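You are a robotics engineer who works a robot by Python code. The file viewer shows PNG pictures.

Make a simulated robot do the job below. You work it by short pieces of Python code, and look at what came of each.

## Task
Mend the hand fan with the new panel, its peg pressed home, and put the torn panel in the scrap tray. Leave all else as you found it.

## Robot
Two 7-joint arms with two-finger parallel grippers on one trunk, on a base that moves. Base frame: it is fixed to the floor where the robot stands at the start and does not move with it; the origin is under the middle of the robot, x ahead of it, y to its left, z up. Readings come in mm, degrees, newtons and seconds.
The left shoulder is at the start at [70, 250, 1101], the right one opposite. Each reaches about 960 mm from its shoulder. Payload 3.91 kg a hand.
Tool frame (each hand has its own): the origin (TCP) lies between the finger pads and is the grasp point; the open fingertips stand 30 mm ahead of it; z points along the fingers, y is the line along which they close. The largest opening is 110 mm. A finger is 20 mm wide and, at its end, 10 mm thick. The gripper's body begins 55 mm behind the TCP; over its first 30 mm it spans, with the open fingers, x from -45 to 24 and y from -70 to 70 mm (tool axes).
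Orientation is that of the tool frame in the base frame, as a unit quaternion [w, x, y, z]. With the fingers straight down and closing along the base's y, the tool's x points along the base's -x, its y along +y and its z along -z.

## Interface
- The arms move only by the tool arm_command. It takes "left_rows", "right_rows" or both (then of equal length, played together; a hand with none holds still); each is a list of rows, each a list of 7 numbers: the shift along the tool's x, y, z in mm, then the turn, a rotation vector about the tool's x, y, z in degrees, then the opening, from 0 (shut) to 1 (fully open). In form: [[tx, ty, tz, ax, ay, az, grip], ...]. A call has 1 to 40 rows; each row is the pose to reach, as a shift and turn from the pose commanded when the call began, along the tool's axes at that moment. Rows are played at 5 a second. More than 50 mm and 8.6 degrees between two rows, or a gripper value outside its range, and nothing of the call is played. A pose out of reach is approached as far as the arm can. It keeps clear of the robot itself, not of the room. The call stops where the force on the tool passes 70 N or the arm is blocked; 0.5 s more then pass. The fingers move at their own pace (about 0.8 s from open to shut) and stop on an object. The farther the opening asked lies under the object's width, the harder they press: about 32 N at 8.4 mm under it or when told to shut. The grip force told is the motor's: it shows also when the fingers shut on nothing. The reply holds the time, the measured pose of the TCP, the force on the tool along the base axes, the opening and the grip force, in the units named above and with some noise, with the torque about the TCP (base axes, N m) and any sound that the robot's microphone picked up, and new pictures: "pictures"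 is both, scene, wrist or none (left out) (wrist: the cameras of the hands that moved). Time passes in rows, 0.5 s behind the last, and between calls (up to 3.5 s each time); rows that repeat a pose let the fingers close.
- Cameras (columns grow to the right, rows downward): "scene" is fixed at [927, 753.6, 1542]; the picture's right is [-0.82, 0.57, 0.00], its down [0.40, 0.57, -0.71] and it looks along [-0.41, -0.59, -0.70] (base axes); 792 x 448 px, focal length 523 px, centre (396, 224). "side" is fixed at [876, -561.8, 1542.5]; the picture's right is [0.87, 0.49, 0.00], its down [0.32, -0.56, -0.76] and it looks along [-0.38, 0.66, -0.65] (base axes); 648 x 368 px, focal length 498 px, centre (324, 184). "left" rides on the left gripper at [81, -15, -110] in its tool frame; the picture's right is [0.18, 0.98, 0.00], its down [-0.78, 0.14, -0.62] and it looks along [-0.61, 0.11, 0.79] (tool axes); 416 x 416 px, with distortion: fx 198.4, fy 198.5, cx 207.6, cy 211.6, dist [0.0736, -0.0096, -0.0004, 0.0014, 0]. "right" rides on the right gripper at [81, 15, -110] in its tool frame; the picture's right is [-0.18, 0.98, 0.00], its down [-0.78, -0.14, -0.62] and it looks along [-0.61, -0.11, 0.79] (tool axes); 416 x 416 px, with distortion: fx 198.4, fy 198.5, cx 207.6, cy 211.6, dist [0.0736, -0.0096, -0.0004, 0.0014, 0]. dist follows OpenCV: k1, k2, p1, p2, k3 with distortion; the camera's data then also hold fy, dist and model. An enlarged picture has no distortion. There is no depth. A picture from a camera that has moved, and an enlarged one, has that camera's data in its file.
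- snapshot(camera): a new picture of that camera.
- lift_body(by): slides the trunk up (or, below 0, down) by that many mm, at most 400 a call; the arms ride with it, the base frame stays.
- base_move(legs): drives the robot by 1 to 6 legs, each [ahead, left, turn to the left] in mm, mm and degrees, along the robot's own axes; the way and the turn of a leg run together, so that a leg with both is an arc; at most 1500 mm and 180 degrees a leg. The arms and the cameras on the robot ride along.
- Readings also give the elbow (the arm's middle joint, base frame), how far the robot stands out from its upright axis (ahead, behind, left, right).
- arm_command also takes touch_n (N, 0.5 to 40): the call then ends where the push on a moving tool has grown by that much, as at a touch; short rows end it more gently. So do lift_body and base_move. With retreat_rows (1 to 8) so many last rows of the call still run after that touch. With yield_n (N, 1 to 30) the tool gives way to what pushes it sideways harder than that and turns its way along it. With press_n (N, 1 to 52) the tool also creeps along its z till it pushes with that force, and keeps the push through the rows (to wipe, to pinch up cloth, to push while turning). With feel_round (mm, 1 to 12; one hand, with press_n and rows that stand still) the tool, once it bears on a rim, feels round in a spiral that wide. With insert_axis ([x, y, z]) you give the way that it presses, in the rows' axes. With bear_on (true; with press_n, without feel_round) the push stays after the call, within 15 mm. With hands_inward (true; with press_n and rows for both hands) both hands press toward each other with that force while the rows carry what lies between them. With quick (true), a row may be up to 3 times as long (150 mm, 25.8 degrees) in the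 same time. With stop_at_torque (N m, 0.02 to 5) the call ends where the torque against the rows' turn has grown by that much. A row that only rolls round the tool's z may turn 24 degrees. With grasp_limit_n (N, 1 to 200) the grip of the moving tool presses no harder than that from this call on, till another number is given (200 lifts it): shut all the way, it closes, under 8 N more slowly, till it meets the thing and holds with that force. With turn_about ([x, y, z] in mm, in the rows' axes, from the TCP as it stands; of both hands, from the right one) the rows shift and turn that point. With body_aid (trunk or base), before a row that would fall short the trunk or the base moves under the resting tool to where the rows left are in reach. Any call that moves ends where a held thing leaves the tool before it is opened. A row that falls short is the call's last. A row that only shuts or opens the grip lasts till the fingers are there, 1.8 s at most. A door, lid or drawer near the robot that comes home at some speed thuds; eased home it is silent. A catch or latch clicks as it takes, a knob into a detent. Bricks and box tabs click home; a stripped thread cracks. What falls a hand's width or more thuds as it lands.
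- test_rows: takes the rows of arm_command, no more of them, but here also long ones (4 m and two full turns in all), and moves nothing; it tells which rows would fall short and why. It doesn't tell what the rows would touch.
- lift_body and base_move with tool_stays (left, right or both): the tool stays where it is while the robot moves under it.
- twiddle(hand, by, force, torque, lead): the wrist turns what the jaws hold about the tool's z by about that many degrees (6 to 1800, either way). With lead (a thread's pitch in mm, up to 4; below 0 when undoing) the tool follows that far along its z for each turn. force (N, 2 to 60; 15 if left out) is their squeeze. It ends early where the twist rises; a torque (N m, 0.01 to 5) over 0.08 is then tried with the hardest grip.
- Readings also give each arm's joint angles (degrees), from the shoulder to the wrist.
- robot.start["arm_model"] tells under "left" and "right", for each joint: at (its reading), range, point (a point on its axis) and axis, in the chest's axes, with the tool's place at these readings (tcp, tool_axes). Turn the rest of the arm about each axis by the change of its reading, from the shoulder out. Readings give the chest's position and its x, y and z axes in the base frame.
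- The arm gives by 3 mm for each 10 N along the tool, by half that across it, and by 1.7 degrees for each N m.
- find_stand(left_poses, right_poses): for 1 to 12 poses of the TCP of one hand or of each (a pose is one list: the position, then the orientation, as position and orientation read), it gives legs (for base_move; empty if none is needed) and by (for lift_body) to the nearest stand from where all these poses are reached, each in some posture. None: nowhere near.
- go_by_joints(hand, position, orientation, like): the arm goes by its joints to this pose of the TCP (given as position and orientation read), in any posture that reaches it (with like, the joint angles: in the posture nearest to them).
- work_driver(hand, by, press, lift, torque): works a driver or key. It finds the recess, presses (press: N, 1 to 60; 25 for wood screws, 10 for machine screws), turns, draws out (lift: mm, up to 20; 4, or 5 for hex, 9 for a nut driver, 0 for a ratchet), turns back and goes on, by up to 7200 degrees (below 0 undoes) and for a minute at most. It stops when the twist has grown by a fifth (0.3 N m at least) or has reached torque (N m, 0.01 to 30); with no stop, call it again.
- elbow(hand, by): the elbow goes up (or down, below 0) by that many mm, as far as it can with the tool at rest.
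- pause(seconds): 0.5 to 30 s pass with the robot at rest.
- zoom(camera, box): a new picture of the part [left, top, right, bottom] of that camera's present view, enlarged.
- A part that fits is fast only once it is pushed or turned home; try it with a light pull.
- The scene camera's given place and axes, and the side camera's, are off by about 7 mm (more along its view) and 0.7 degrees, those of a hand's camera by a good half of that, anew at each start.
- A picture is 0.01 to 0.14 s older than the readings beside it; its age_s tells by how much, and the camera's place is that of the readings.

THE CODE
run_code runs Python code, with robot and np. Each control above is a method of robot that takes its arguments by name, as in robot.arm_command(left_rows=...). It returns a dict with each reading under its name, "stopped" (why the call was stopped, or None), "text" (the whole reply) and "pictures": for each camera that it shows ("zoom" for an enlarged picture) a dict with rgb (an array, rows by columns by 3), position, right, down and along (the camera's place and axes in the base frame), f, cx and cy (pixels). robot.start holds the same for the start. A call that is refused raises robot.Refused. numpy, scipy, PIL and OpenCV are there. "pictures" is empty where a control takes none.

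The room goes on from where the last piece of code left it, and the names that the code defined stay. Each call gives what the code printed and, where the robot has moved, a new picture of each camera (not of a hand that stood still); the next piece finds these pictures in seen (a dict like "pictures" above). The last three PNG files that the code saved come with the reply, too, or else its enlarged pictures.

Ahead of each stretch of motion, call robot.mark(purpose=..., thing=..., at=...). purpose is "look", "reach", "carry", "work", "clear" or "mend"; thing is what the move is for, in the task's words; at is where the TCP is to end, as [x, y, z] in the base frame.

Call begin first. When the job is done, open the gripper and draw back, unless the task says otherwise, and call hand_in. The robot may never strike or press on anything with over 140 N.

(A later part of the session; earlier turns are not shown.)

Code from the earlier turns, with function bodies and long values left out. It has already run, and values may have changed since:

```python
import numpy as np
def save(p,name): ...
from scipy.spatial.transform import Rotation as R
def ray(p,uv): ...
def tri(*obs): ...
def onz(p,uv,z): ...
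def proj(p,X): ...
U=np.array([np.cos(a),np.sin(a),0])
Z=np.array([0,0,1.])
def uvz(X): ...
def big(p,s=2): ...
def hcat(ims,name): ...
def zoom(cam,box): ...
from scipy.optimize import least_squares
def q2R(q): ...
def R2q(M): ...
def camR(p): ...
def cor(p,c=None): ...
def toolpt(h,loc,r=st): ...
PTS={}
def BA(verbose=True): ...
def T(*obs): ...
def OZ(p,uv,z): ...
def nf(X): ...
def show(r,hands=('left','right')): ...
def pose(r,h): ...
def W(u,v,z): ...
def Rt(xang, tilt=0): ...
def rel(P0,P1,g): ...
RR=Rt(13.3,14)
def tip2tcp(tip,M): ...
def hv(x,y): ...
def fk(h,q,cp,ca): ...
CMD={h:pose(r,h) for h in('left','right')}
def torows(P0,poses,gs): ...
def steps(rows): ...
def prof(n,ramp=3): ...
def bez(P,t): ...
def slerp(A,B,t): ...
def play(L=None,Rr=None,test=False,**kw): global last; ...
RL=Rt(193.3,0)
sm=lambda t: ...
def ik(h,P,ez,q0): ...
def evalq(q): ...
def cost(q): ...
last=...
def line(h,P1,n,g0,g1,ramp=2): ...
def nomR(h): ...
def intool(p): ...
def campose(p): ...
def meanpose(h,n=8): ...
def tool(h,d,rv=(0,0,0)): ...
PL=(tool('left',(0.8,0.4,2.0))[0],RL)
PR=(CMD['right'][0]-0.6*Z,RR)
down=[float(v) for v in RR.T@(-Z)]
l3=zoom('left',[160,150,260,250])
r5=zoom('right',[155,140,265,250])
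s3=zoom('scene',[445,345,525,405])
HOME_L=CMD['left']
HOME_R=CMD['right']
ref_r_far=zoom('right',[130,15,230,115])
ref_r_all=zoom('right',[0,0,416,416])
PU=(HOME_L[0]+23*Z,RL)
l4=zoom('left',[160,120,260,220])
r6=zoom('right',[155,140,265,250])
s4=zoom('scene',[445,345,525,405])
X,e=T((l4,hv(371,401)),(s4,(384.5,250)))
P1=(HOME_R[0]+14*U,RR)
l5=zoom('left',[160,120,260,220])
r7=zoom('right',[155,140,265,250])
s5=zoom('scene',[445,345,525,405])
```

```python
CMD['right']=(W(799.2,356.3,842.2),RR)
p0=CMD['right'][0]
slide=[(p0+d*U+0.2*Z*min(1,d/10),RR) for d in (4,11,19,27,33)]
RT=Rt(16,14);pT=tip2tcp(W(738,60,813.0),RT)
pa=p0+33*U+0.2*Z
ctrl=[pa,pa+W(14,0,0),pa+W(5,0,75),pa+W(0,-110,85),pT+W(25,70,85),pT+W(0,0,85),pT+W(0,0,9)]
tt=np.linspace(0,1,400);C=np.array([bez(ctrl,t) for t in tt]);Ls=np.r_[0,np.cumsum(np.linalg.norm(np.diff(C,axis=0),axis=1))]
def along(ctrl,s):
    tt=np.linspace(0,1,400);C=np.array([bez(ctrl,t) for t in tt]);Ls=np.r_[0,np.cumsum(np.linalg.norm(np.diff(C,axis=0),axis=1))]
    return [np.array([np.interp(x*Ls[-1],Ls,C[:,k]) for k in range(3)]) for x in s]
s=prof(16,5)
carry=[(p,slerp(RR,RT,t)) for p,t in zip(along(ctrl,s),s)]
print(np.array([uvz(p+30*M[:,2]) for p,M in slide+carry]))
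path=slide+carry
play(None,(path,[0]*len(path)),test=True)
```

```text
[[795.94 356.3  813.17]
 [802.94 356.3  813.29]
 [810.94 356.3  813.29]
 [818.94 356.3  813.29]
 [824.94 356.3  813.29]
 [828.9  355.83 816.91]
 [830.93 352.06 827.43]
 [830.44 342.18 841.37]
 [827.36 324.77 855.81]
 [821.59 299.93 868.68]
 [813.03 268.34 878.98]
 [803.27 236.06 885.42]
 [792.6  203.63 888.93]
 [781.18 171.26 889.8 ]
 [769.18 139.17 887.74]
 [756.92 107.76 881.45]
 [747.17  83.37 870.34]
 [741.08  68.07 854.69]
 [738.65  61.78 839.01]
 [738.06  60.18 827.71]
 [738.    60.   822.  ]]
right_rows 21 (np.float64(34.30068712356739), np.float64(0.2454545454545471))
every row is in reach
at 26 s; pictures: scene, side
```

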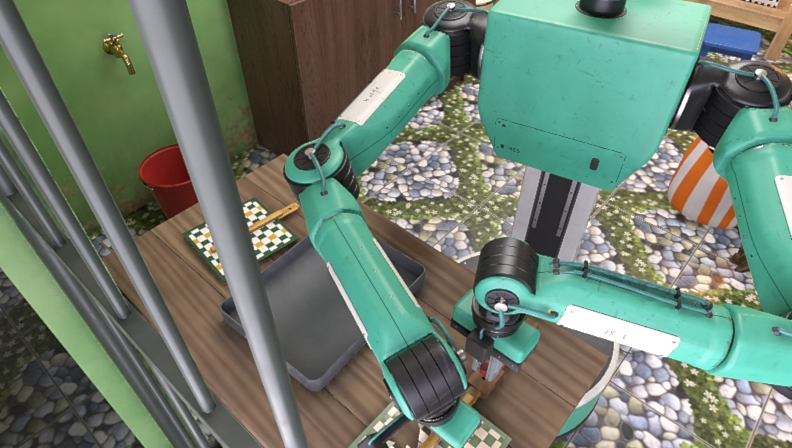

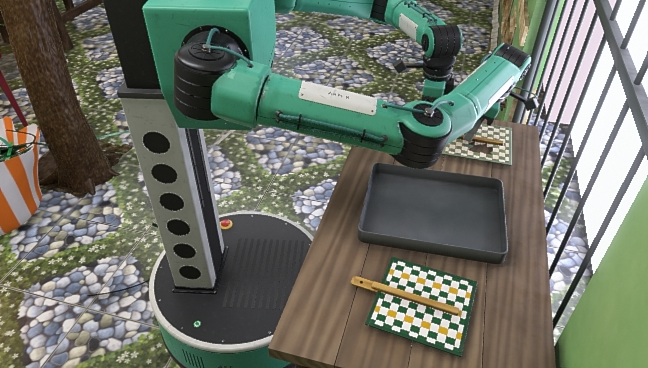

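```python
robot.mark(purpose='carry',thing='torn panel',at=[float(v) for v in pT+2*Z])
r=play(None,(path,[0]*len(path)))
if r['stopped'] is None:
    p0=CMD['right'][0]
    r=play(None,([(p0-d*Z,RT) for d in (2.5,4.5,6.5,8.5,10.5)],[0]*5),touch_n=2.5)
t1=zoom('scene',[210,190,440,400]);save(t1,'a.png')
t2=zoom('side',[340,110,520,280]);save(t2,'b.png')
s6=zoom('scene',[445,345,525,405]);save(s6,'c.png')
```

```text
right err [ 2.18  0.85 -0.61] [0.24 0.23 0.35]
t 31.5 stopped: None
left uvz [691.64 355.11 869.9 ] q [0.0, -0.115, 0.993, 0.003] F [-0.82 -0.42  0.2 ] M [-0.01, -0.02, 0.02] open 14.8 grip 32.1
   j [76.4, 23.4, -79.1, 101.9, 78.4, -97.9, 63.4] elbow [ 506.43  670.07 1016.1 ]
right uvz [747.43  61.2  850.5 ] q [0.015, 0.984, 0.135, -0.119] F [-0.89 -0.3   0.5 ] M [-0.02, 0.0, -0.02] open 12.8 grip 31.4
   j [76.8, 51.1, -82.1, 104.0, -86.5, 95.7, 63.4] elbow [ 615.04 -265.82 1038.8 ]
["right joints allow a turn about the tool's z of: [110.0, -230.0]"]
right err [-1.04 -0.47  5.2 ] [ 0.06  0.1  -0.33]
t 32.8 stopped: stopped in row 4 (right hand): the force on the tool changed by as much as was asked; the commanded pose now lies on the row's line, as far along as the tool got
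left uvz [691.67 355.21 869.8 ] q [0.0, -0.115, 0.993, 0.003] F [ 1.25 -0.81 -0.6 ] M [-0.01, -0.02, 0.03] open 14.8 grip 31.9
   j [76.4, 23.4, -79.1, 101.9, 78.4, -97.9, 63.4] elbow [ 506.43  670.07 1016.1 ]
right uvz [746.39  60.72 845.2 ] q [0.016, 0.983, 0.141, -0.12] F [0.97 0.18 0.6 ] M [-0.01, 0.0, -0.01] open 12.8 grip 31.9
   j [76.5, 50.9, -82.3, 103.7, -86.7, 95.5, 62.8] elbow [ 614.33 -265.34 1042.3 ]
["right joints allow a turn about the tool's z of: [110.0, -230.0]", "stopped in row 4 (right hand): the force on the tool changed by as much as was asked; the commanded pose now lies on the row's line, as far along as the tool got"]
at 33 s; pictures: scene, right, side, a.png, b.png, c.png
```

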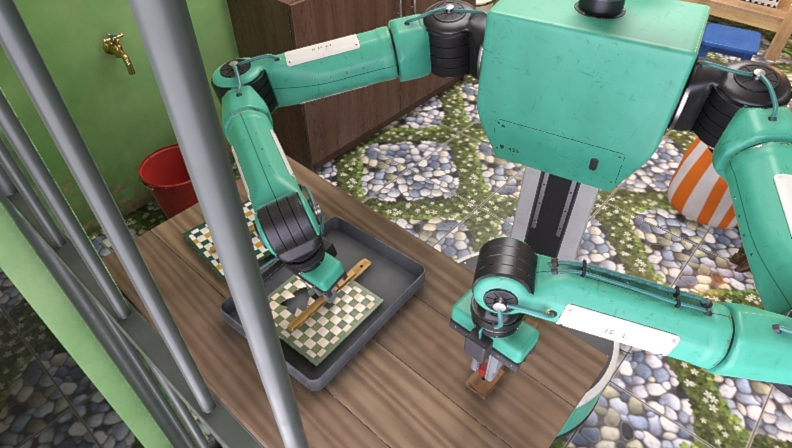

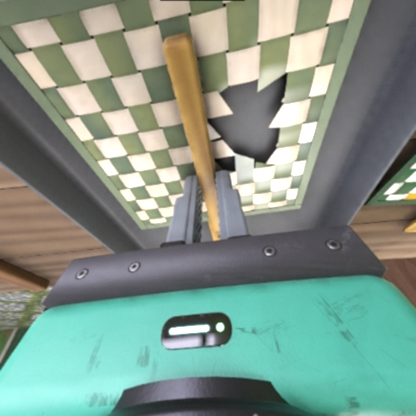

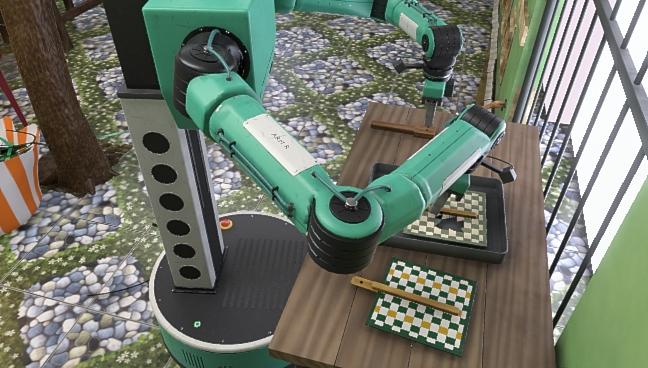

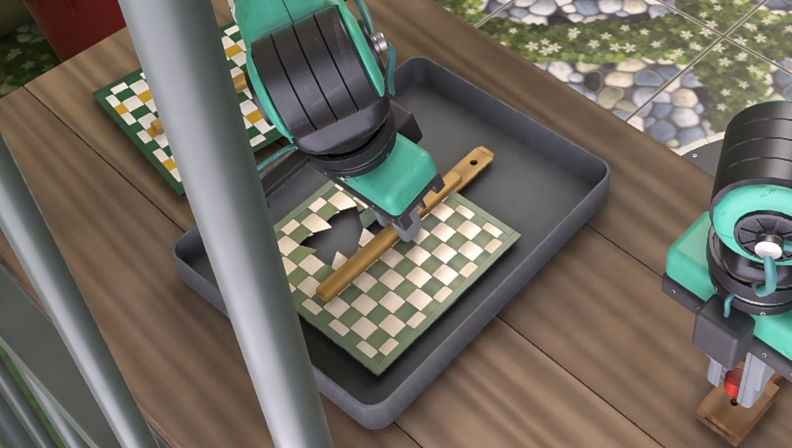

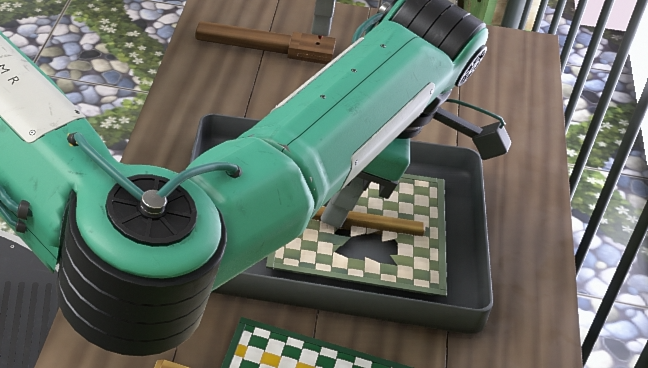

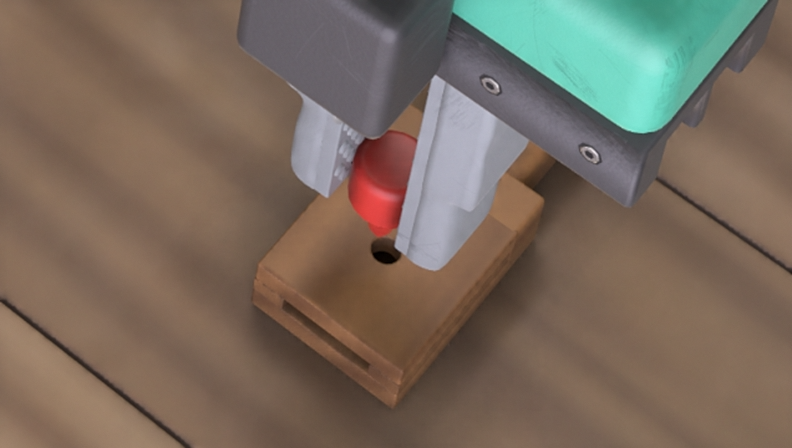

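```python
an=7.45;Un=np.array([np.cos(np.radians(an)),np.sin(np.radians(an)),0]);RN=Rt(an,14)
tipN=PTS['hole']+89.3*Un;tipN[2]=812.7;gN=tip2tcp(tipN,RN)
CMD['right']=(W(746.6,60.8,845.2),RT@R.from_rotvec(np.radians([.2,.2,.1])).as_matrix())
p0,M0=CMD['right']
robot.mark(purpose='clear',thing='torn panel',at=[float(v) for v in p0])
r=play(None,([CMD['right']],[0.26]))
CMD['right']=(p0,M0)
s=prof(14,4);ctrl=[p0,p0+75*Z,gN+85*Z,gN+13*Z]
path=[(p,slerp(M0,RN,t)) for p,t in zip(along(ctrl,s),s)]
robot.mark(purpose='reach',thing='new panel',at=[float(v) for v in gN])
r=play(None,(path,[0.26]*len(path)))
r8=zoom('right',[130,15,230,115]);r9=zoom('right',[155,140,265,250]);hcat([big(r8,2),big(r9,2)],'a.png')
r10=zoom('right',[0,0,416,416]);hcat([big(r10,2),big(ref_r_all,2)],'b.png');big(ref_r_far,2).save('c.png')
```

```text
right err [-0.04 -0.22 -0.2 ] [-0.14 -0.1  -0.43]
t 33.5 stopped: None
left uvz [691.67 355.21 869.9 ] q [0.0, -0.115, 0.993, 0.003] F [ 0.73  0.03 -1.  ] M [0.01, 0.0, 0.0] open 14.8 grip 31.7
   j [76.4, 23.4, -79.1, 101.9, 78.4, -97.9, 63.4] elbow [ 506.43  670.07 1016.1 ]
right uvz [746.56  60.58 845.  ] q [0.016, 0.983, 0.141, -0.12] F [ 0.29  0.34 -0.1 ] M [0.01, -0.01, 0.0] open 28.7 grip 0.1
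   j [76.5, 50.9, -82.2, 103.7, -86.7, 95.5, 62.7] elbow [ 614.33 -265.34 1042.3 ]
["right joints allow a turn about the tool's z of: [110.0, -230.0]"]
right err [ 2.71 -0.47 -0.51] [-0.26 -0.4  -0.38]
t 36.8 stopped: None
left uvz [691.62 355.01 869.9 ] q [0.001, -0.115, 0.993, 0.004] F [-0.72 -0.86  0.2 ] M [0.05, 0.01, -0.01] open 14.8 grip 32.2
   j [76.4, 23.5, -79.1, 101.8, 78.4, -97.9, 63.3] elbow [ 506.43  670.07 1016.1 ]
right uvz [ 733.11 -178.44  854.3 ] q [0.01, 0.99, 0.068, -0.125] F [-0.42 -1.34 -0.2 ] M [0.02, 0.01, 0.04] open 28.7 grip 0.0
   j [72.4, 79.1, -78.6, 103.8, -84.9, 95.5, 43.1] elbow [ 468.76 -388.66 1077.9 ]
["right joints allow a turn about the tool's z of: [130.0, -210.0]"]
at 37 s; pictures: scene, right, side, a.png, b.png, c.png
```

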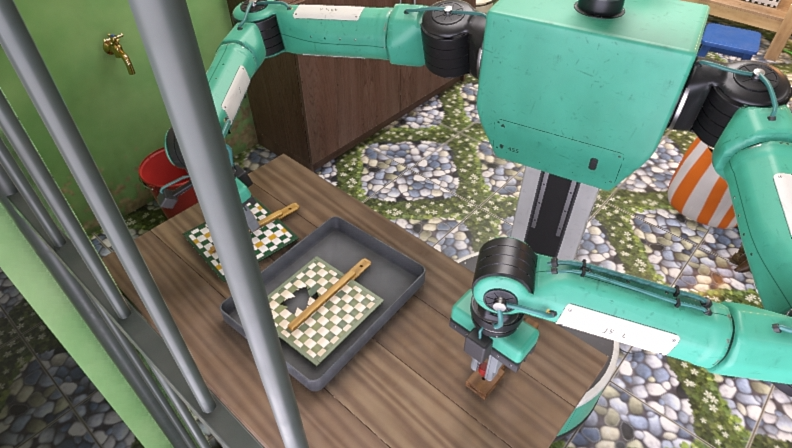

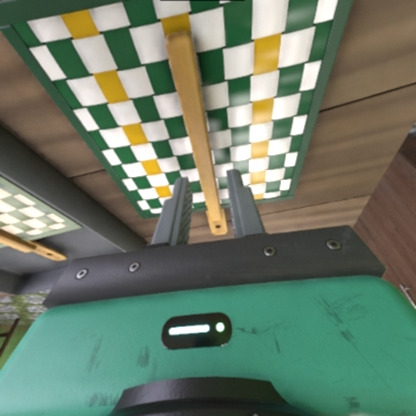

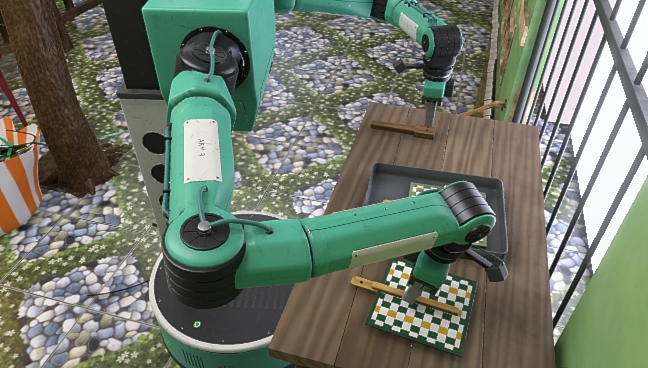

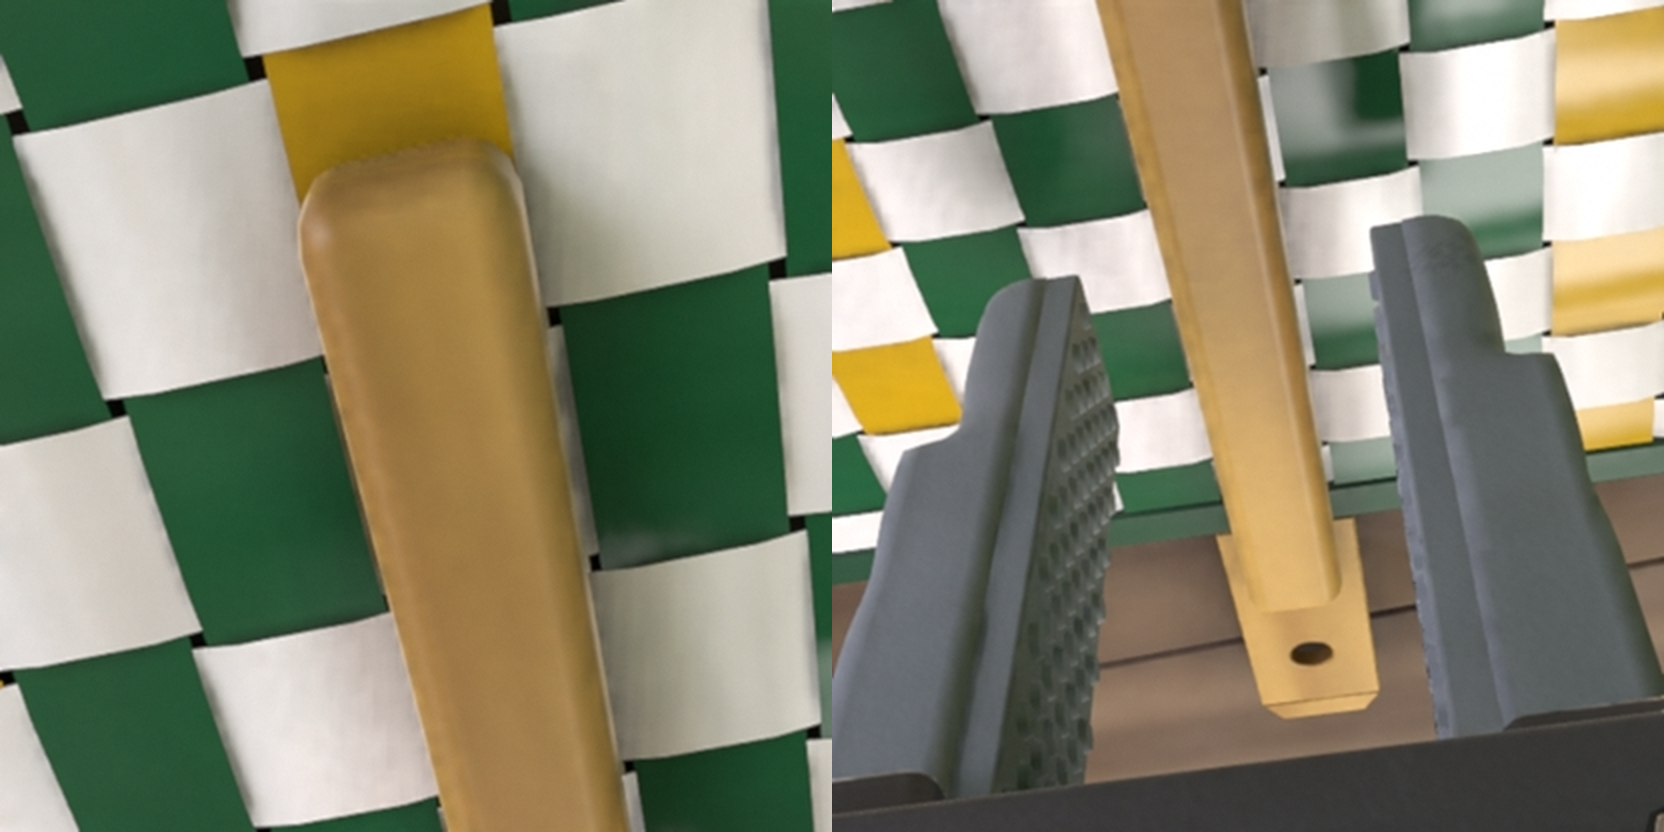

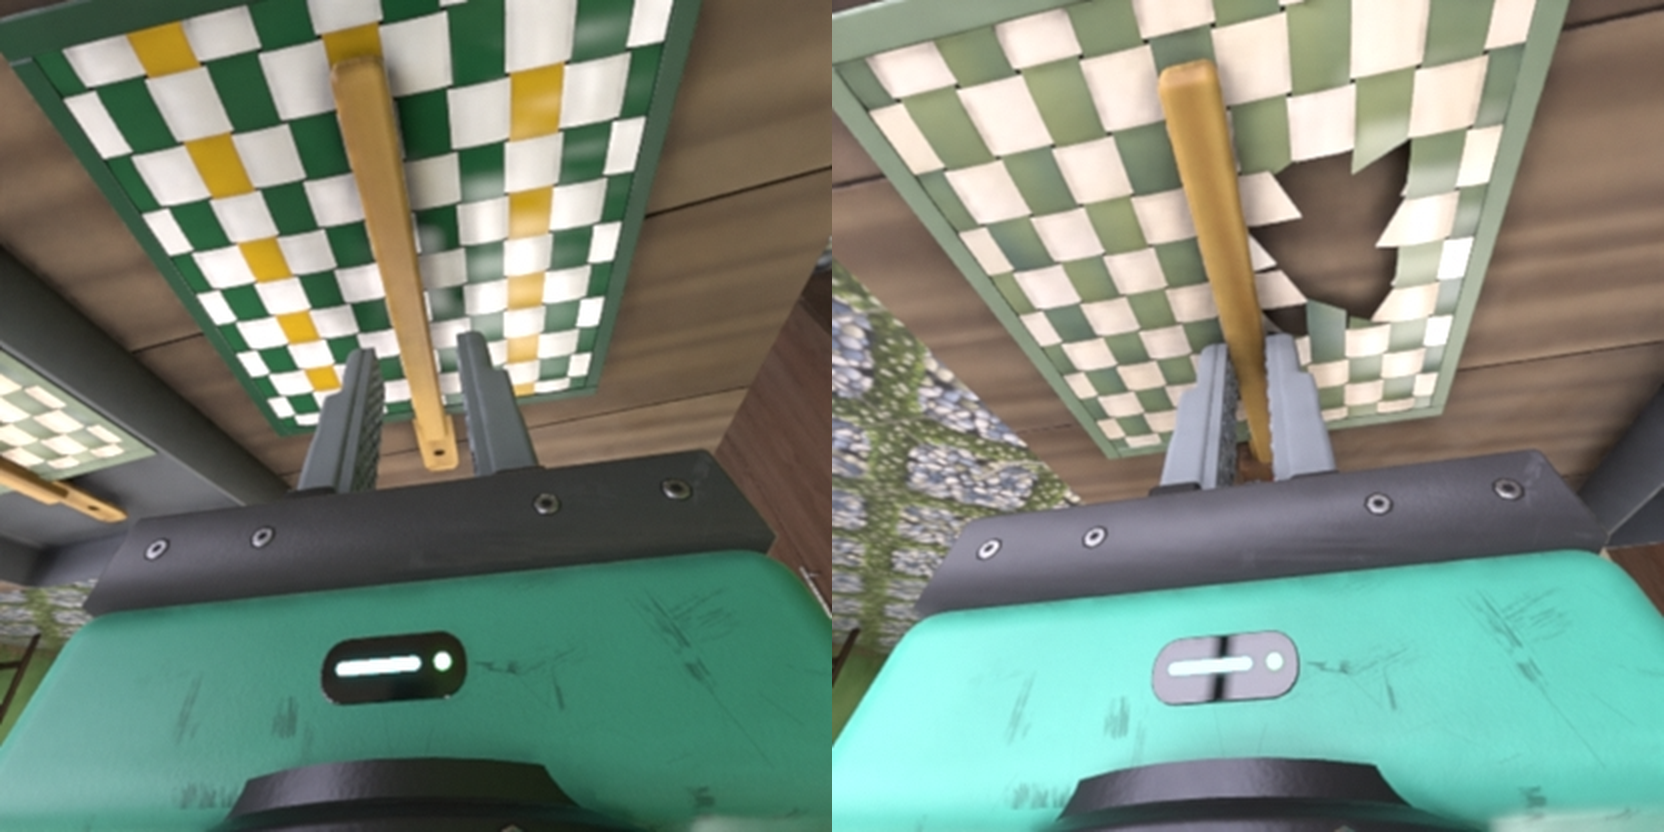

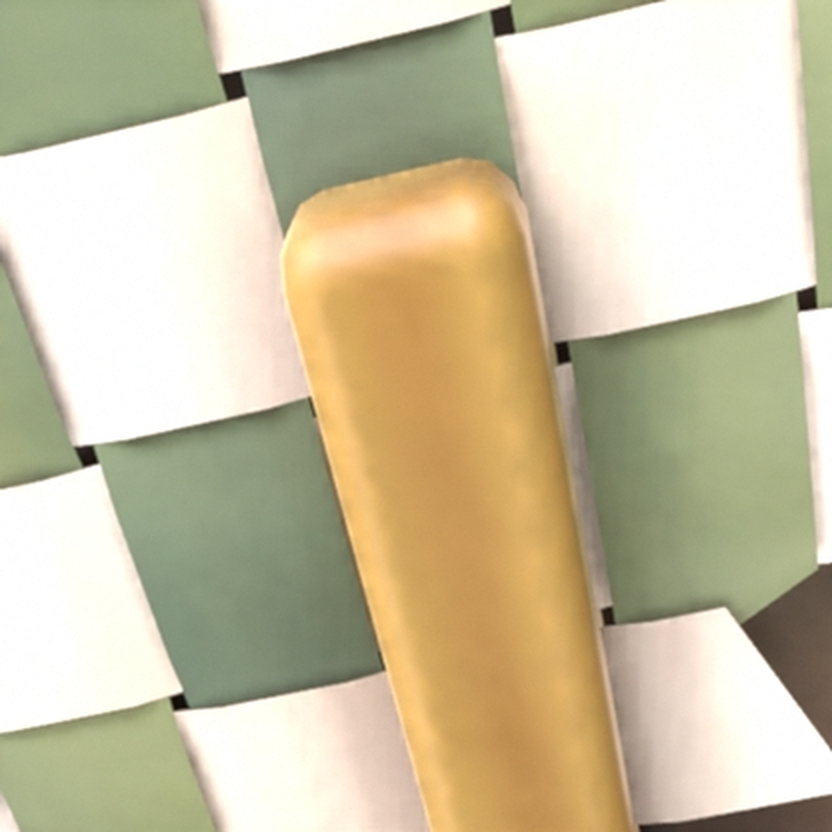

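```python
REFP=(W(787.9,356.0,841.7),RR@R.from_rotvec(np.radians([.1,.2,-.12])).as_matrix())
def at(p,P):
    q=intool(p);q['position']=P[0]+P[1]@q['position']
    for k in('right','down','along'): q[k]=P[1]@q[k]
    return q
refuv=[(232,86),(501,21),(807,299),(562,352),(86,456),(180,702),(607,616)]
PP=[onz(at(ref_r_far,REFP),hv(*q),809) for q in refuv]+[onz(at(ref_r_all,REFP),hv(*q),809.3) for q in[(1109-832,458),(1443-832,413)]]
PP+=[onz(at(r5,REFP),hv(q[0]-832,q[1]),809) for q in[(937,62),(983,189)]]
print(np.array([uvz(p) for p in PP]))
def pnp(obs):
    def f(x):
        P=(REFP[0]+W(*x[:3]),R.from_rotvec(np.radians(W(*x[3:]))).as_matrix()@REFP[1])
        return np.concatenate([(proj(at(p,P),X)-uv)*w for p,uv,X,w in obs])
    s=least_squares(f,np.zeros(6));print('hand rel. to ref',s.x,'res',np.abs(s.fun).max())
    return REFP[0]+W(*s.x[:3]),R.from_rotvec(np.radians(W(*s.x[3:]))).as_matrix()@REFP[1]
obs=[(r8,hv(*q),X,1) for q,X in zip([(257,68),(500,11),(778,270),(555,316),(117,408),(197,641),(595,563)],PP)]+[(r10,hv(*q),X,2) for q,X in zip([(278,436),(597,394)],PP[7:9])]
Pn=pnp(obs)
print([proj(at(r9,Pn),X)*2+[832,0] for X in PP[9:]])
print('hole in ref frame',uvz(onz(at(r9,Pn),hv(1312-832,653),810)))
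pc,Mc=pose(last,'right')
tgt=pc+Mc@Pn[1].T@(REFP[0]-Pn[0]);Mt=Mc@Pn[1].T@REFP[1]
print(uvz(tgt),uvz(gN),np.degrees(R.from_matrix(RN.T@Mt).as_rotvec()))
print('hole now',uvz(OZ(r9,hv(1312-832,653),810)),uvz(PTS['hole']))
```

```text
[[873.5  363.26 809.  ]
 [873.55 348.41 809.  ]
 [858.78 333.49 809.  ]
 [858.76 348.18 809.  ]
 [858.66 378.08 809.  ]
 [843.87 377.86 809.  ]
 [843.99 348.18 809.  ]
 [725.76 436.79 809.3 ]
 [727.12 274.12 809.3 ]
 [814.4  377.79 809.  ]
 [799.76 377.84 809.  ]]
hand rel. to ref [ 1.68 -1.39 13.59  0.06  0.5   0.55] res 0.8775896708681898
[array([941.01,  -6.44]), array([982.81, 117.46])]
hole in ref frame [693.78 355.04 810.  ]
[ 731.56 -176.96  840.71] [ 730.41 -177.97  841.81] [-0.19  0.1   0.17]
hole now [ 633.29 -168.37  810.  ] [ 634.35 -168.13  808.79]
at 37 s; pictures: none, as the robot has not moved
```

```python
gN2=W(731.4,-177.1,841.0)
robot.mark(purpose='reach',thing='new panel',at=[float(v) for v in gN2])
r=play(None,line('right',(gN2,RN),4,.26,.21),touch_n=4)
if r['stopped'] is None:
    CMD['right']=(gN2,RN)
    r=play(None,([CMD['right']],[0]))
r11=zoom('right',[130,15,230,115]);r12=zoom('right',[155,140,265,250]);hcat([big(r11,2),big(r12,2)],'a.png')
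r13=zoom('right',[0,0,416,416]);hcat([big(r13,2),big(ref_r_all,2)],'b.png')
s7=zoom('side',[405,112,455,142]);save(s7,'c.png')
```

```text
right err [-1.55  1.38  0.6 ] [-0.07  0.18 -0.4 ]
t 38.0 stopped: None
left uvz [691.62 355.01 869.9 ] q [0.001, -0.115, 0.993, 0.004] F [ 0.93 -0.84  0.  ] M [-0.01, -0.01, 0.0] open 14.8 grip 32.0
   j [76.4, 23.4, -79.1, 101.8, 78.4, -97.9, 63.3] elbow [ 506.43  670.07 1016.1 ]
right uvz [ 729.85 -175.72  841.6 ] q [0.008, 0.99, 0.068, -0.12] F [-0.23  0.77 -0.1 ] M [-0.02, 0.02, 0.03] open 22.8 grip 0.0
   j [71.1, 79.0, -79.1, 104.2, -85.9, 93.3, 43.4] elbow [ 472.67 -388.66 1074.8 ]
["right joints allow a turn about the tool's z of: [120.0, -210.0]"]
right err [-0.96  0.83  0.1 ] [0.13 0.08 0.27]
t 38.6 stopped: None
left uvz [691.62 355.01 869.9 ] q [0.001, -0.115, 0.993, 0.004] F [-0.54  0.33 -0.5 ] M [-0.02, 0.01, 0.01] open 14.8 grip 32.0
   j [76.4, 23.4, -79.1, 101.8, 78.4, -97.9, 63.3] elbow [ 506.43  670.07 1016.1 ]
right uvz [ 730.44 -176.27  841.1 ] q [0.007, 0.991, 0.062, -0.121] F [-0.15  0.24  1.  ] M [0.03, -0.02, 0.02] open 12.8 grip 32.4
   j [71.0, 79.1, -79.1, 104.1, -85.8, 93.2, 43.7] elbow [ 470.71 -389.12 1074.3 ]
["right joints allow a turn about the tool's z of: [120.0, -210.0]"]
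at 39 s; pictures: scene, right, side, a.png, b.png, c.png
```

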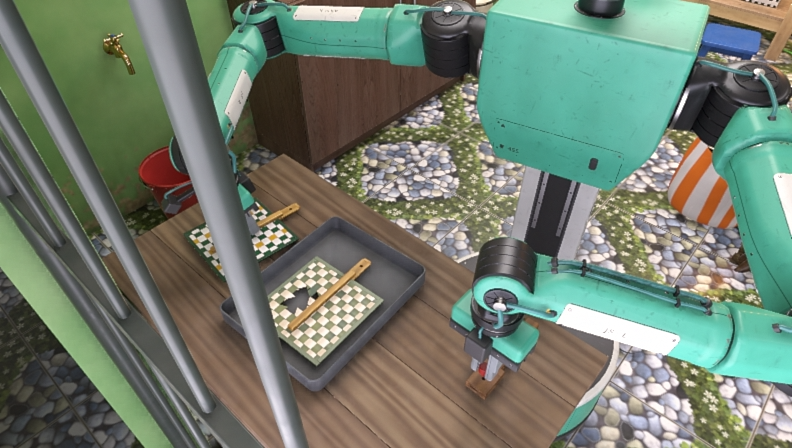

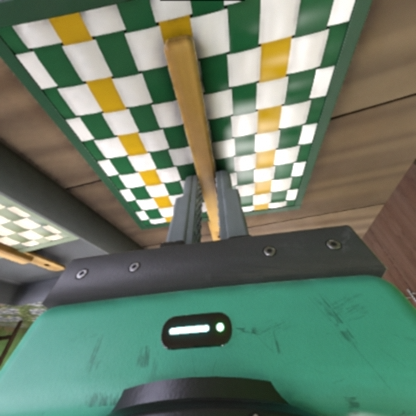

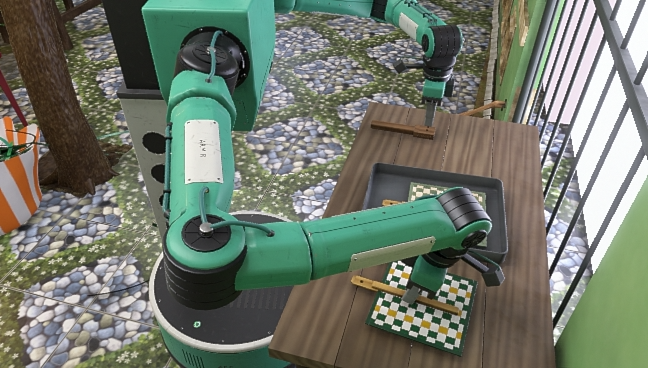

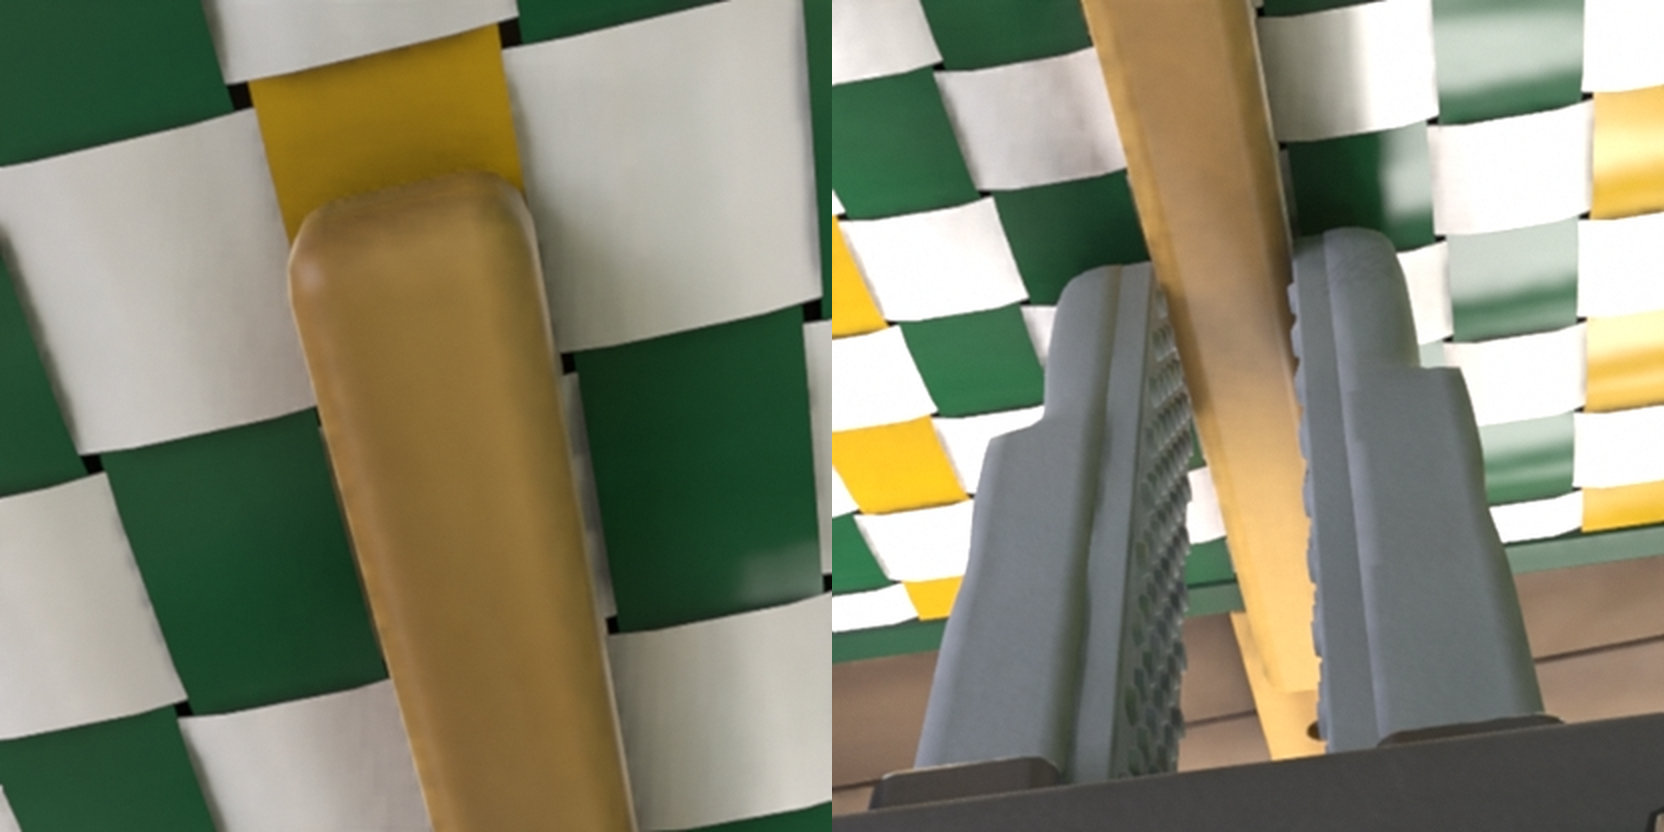

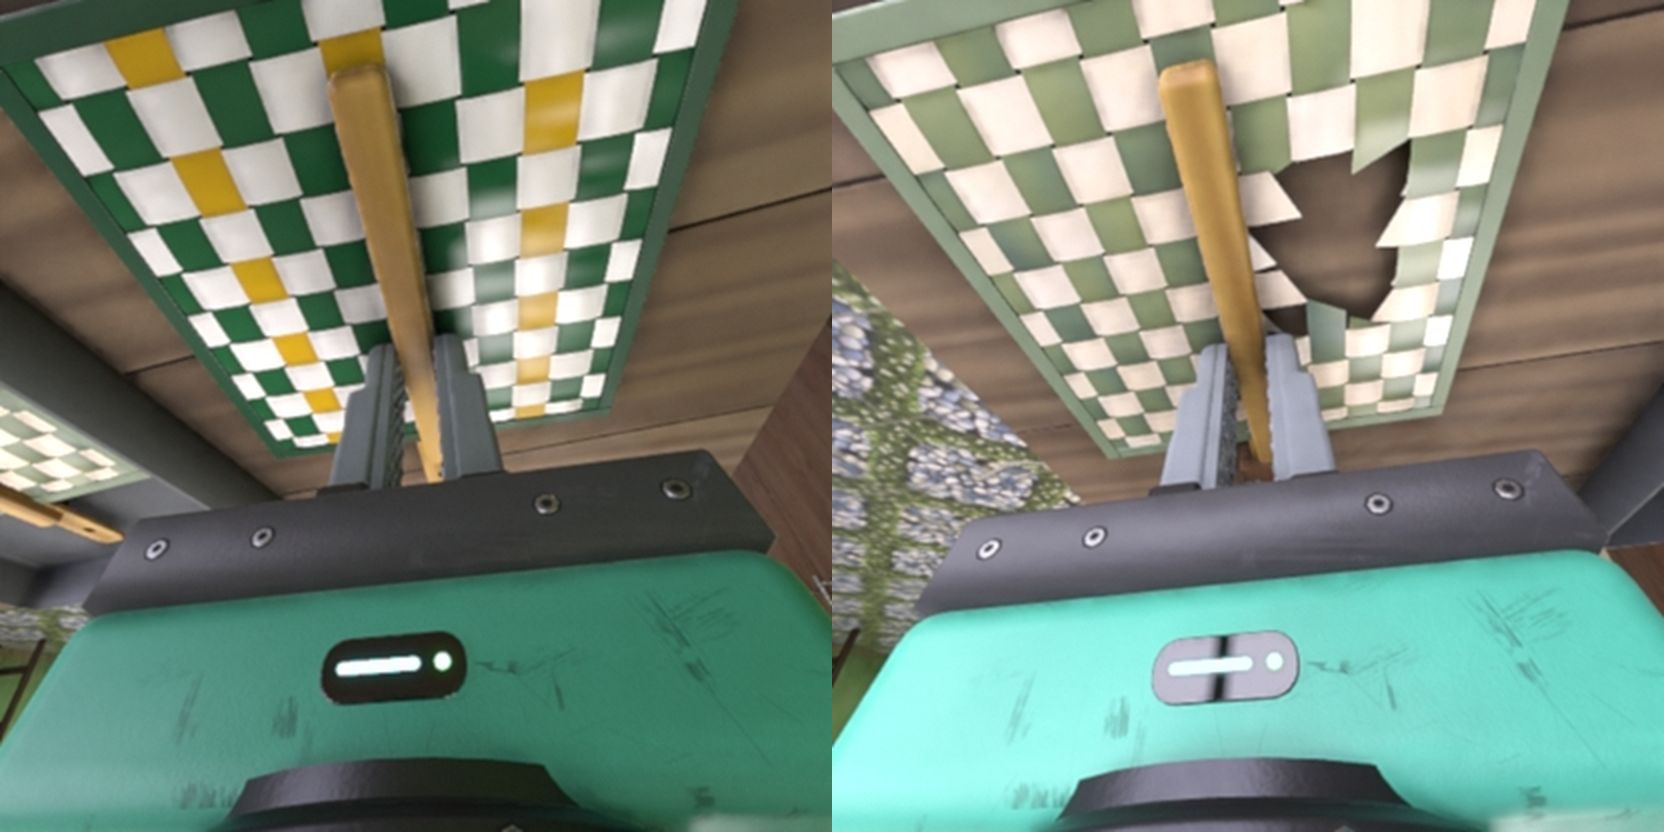

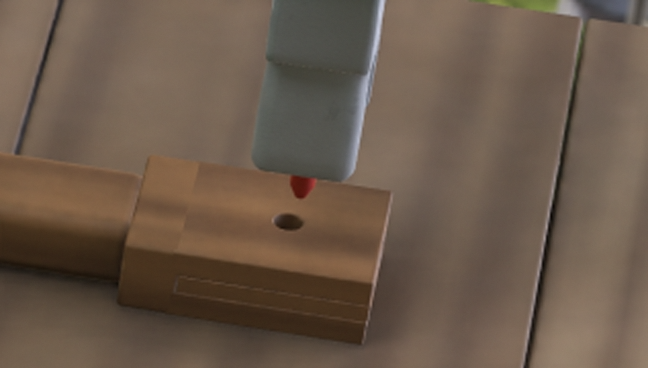

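```python
obs=[(r11,hv(*q),X,1) for q,X in zip([(240,97),(509,32),(812,310),(568,363),(93,463),(184,709),(612,624)],PP)]+[(r13,hv(*q),X,2) for q,X in zip([(278,458),(610,414)],PP[7:9])]+[(r12,hv(q[0]-832,q[1]),X,1) for q,X in zip([(938,66),(984,192)],PP[9:])]
Pg=pnp(obs)
CMD['right']=(W(730.2,-176.1,841.2),RN@R.from_rotvec(np.radians([.03,.13,-.06])).as_matrix())
p0,M0=CMD['right'];pre=W(835,356.1,845.5)
ctrl=[p0,p0+60*Z,p0+W(0,0,105),p0+W(30,130,90),pre+W(0,-150,80),pre+W(0,-10,75),pre]
s=prof(20,5)
path=[(p,slerp(M0,RR,t)) for p,t in zip(along(ctrl,s),s)]
print(np.array([uvz(p) for p,M in path]))
play(None,(path,[0]*len(path)),test=True)
```

```text
hand rel. to ref [ 0.55  0.   -0.01  0.03  0.15  0.19] res 1.1171016284120014
[[ 730.2  -176.08  848.08]
 [ 730.33 -175.56  861.83]
 [ 731.35 -171.3   881.91]
 [ 735.5  -154.43  902.72]
 [ 743.1  -123.74  915.84]
 [ 752.8   -84.26  922.82]
 [ 762.49  -44.26  925.83]
 [ 772.     -4.11  926.81]
 [ 781.27   36.11  926.5 ]
 [ 790.23   76.39  925.23]
 [ 798.84  116.7   923.1 ]
 [ 807.02  157.05  920.08]
 [ 814.66  197.4   915.98]
 [ 821.64  237.69  910.35]
 [ 827.71  277.69  902.24]
 [ 831.77  310.24  891.98]
 [ 834.02  334.41  879.16]
 [ 834.85  348.91  864.65]
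 [ 834.99  354.7   852.23]
 [ 835.    356.1   845.5 ]]
right_rows 20 (np.float64(41.27708725785671), np.float64(0.3867106334081653))
every row is in reach
at 39 s; pictures: scene, side
```

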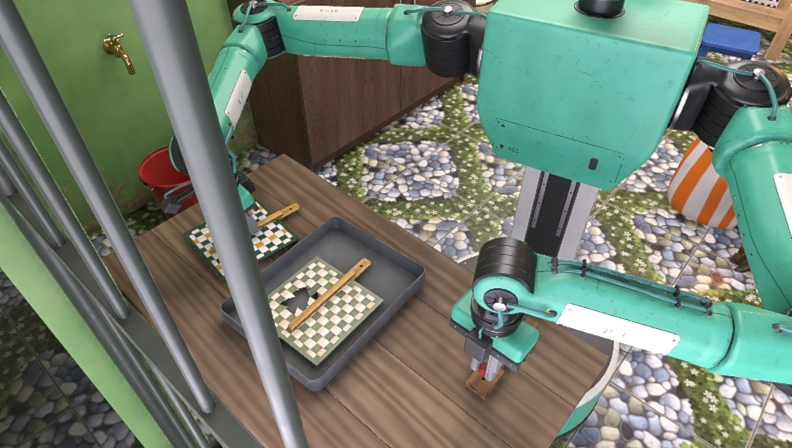

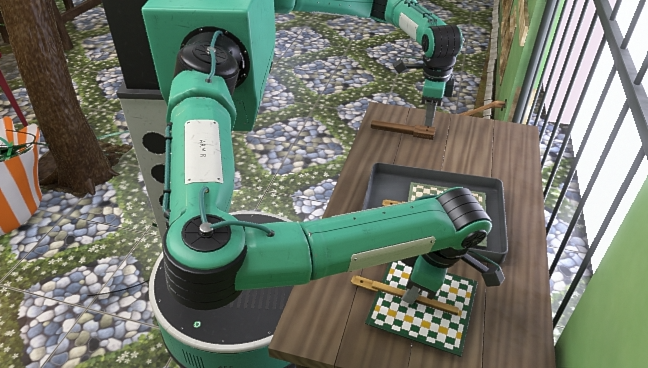

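```python
robot.mark(purpose='carry',thing='new panel',at=[float(v) for v in pre])
r=play(None,(path,[0]*len(path)))
l6=zoom('left',[160,120,260,220]);r14=zoom('right',[155,140,265,250]);hcat([big(l6,2),big(r14,2)],'a.png')
s8=zoom('scene',[430,360,510,420]);big(s8,2).save('b.png')
s9=zoom('side',[415,110,475,146]);save(s9,'c.png')
print(uvz(campose(r14)[0]),np.degrees(R.from_matrix(RR.T@campose(r14)[1]).as_rotvec()))
```

```text
right err [ 0.97 -1.61  0.3 ] [-0.1  -0.    0.01]
t 43.7 stopped: None
left uvz [690.55 355.68 869.5 ] q [0.0, -0.116, 0.993, 0.003] F [-1.16 -0.14  0.2 ] M [-0.03, -0.01, -0.01] open 14.8 grip 31.8
   j [76.5, 23.4, -79.1, 102.0, 78.5, -98.0, 63.6] elbow [ 506.43  670.07 1016.1 ]
right uvz [835.97 354.49 845.8 ] q [0.015, 0.986, 0.115, -0.121] F [ 0.18 -0.56 -0.2 ] M [0.02, 0.01, -0.02] open 12.7 grip 31.9
   j [81.4, 5.5, -83.8, 54.6, -87.9, 95.8, 62.1] elbow [ 685.51   36.17 1041.  ]
["right joints allow a turn about the tool's z of: [110.0, -230.0]"]
[835.71 354.68 847.23] [-0.04  0.01  0.  ]
at 44 s; pictures: scene, right, side, a.png, b.png, c.png
```

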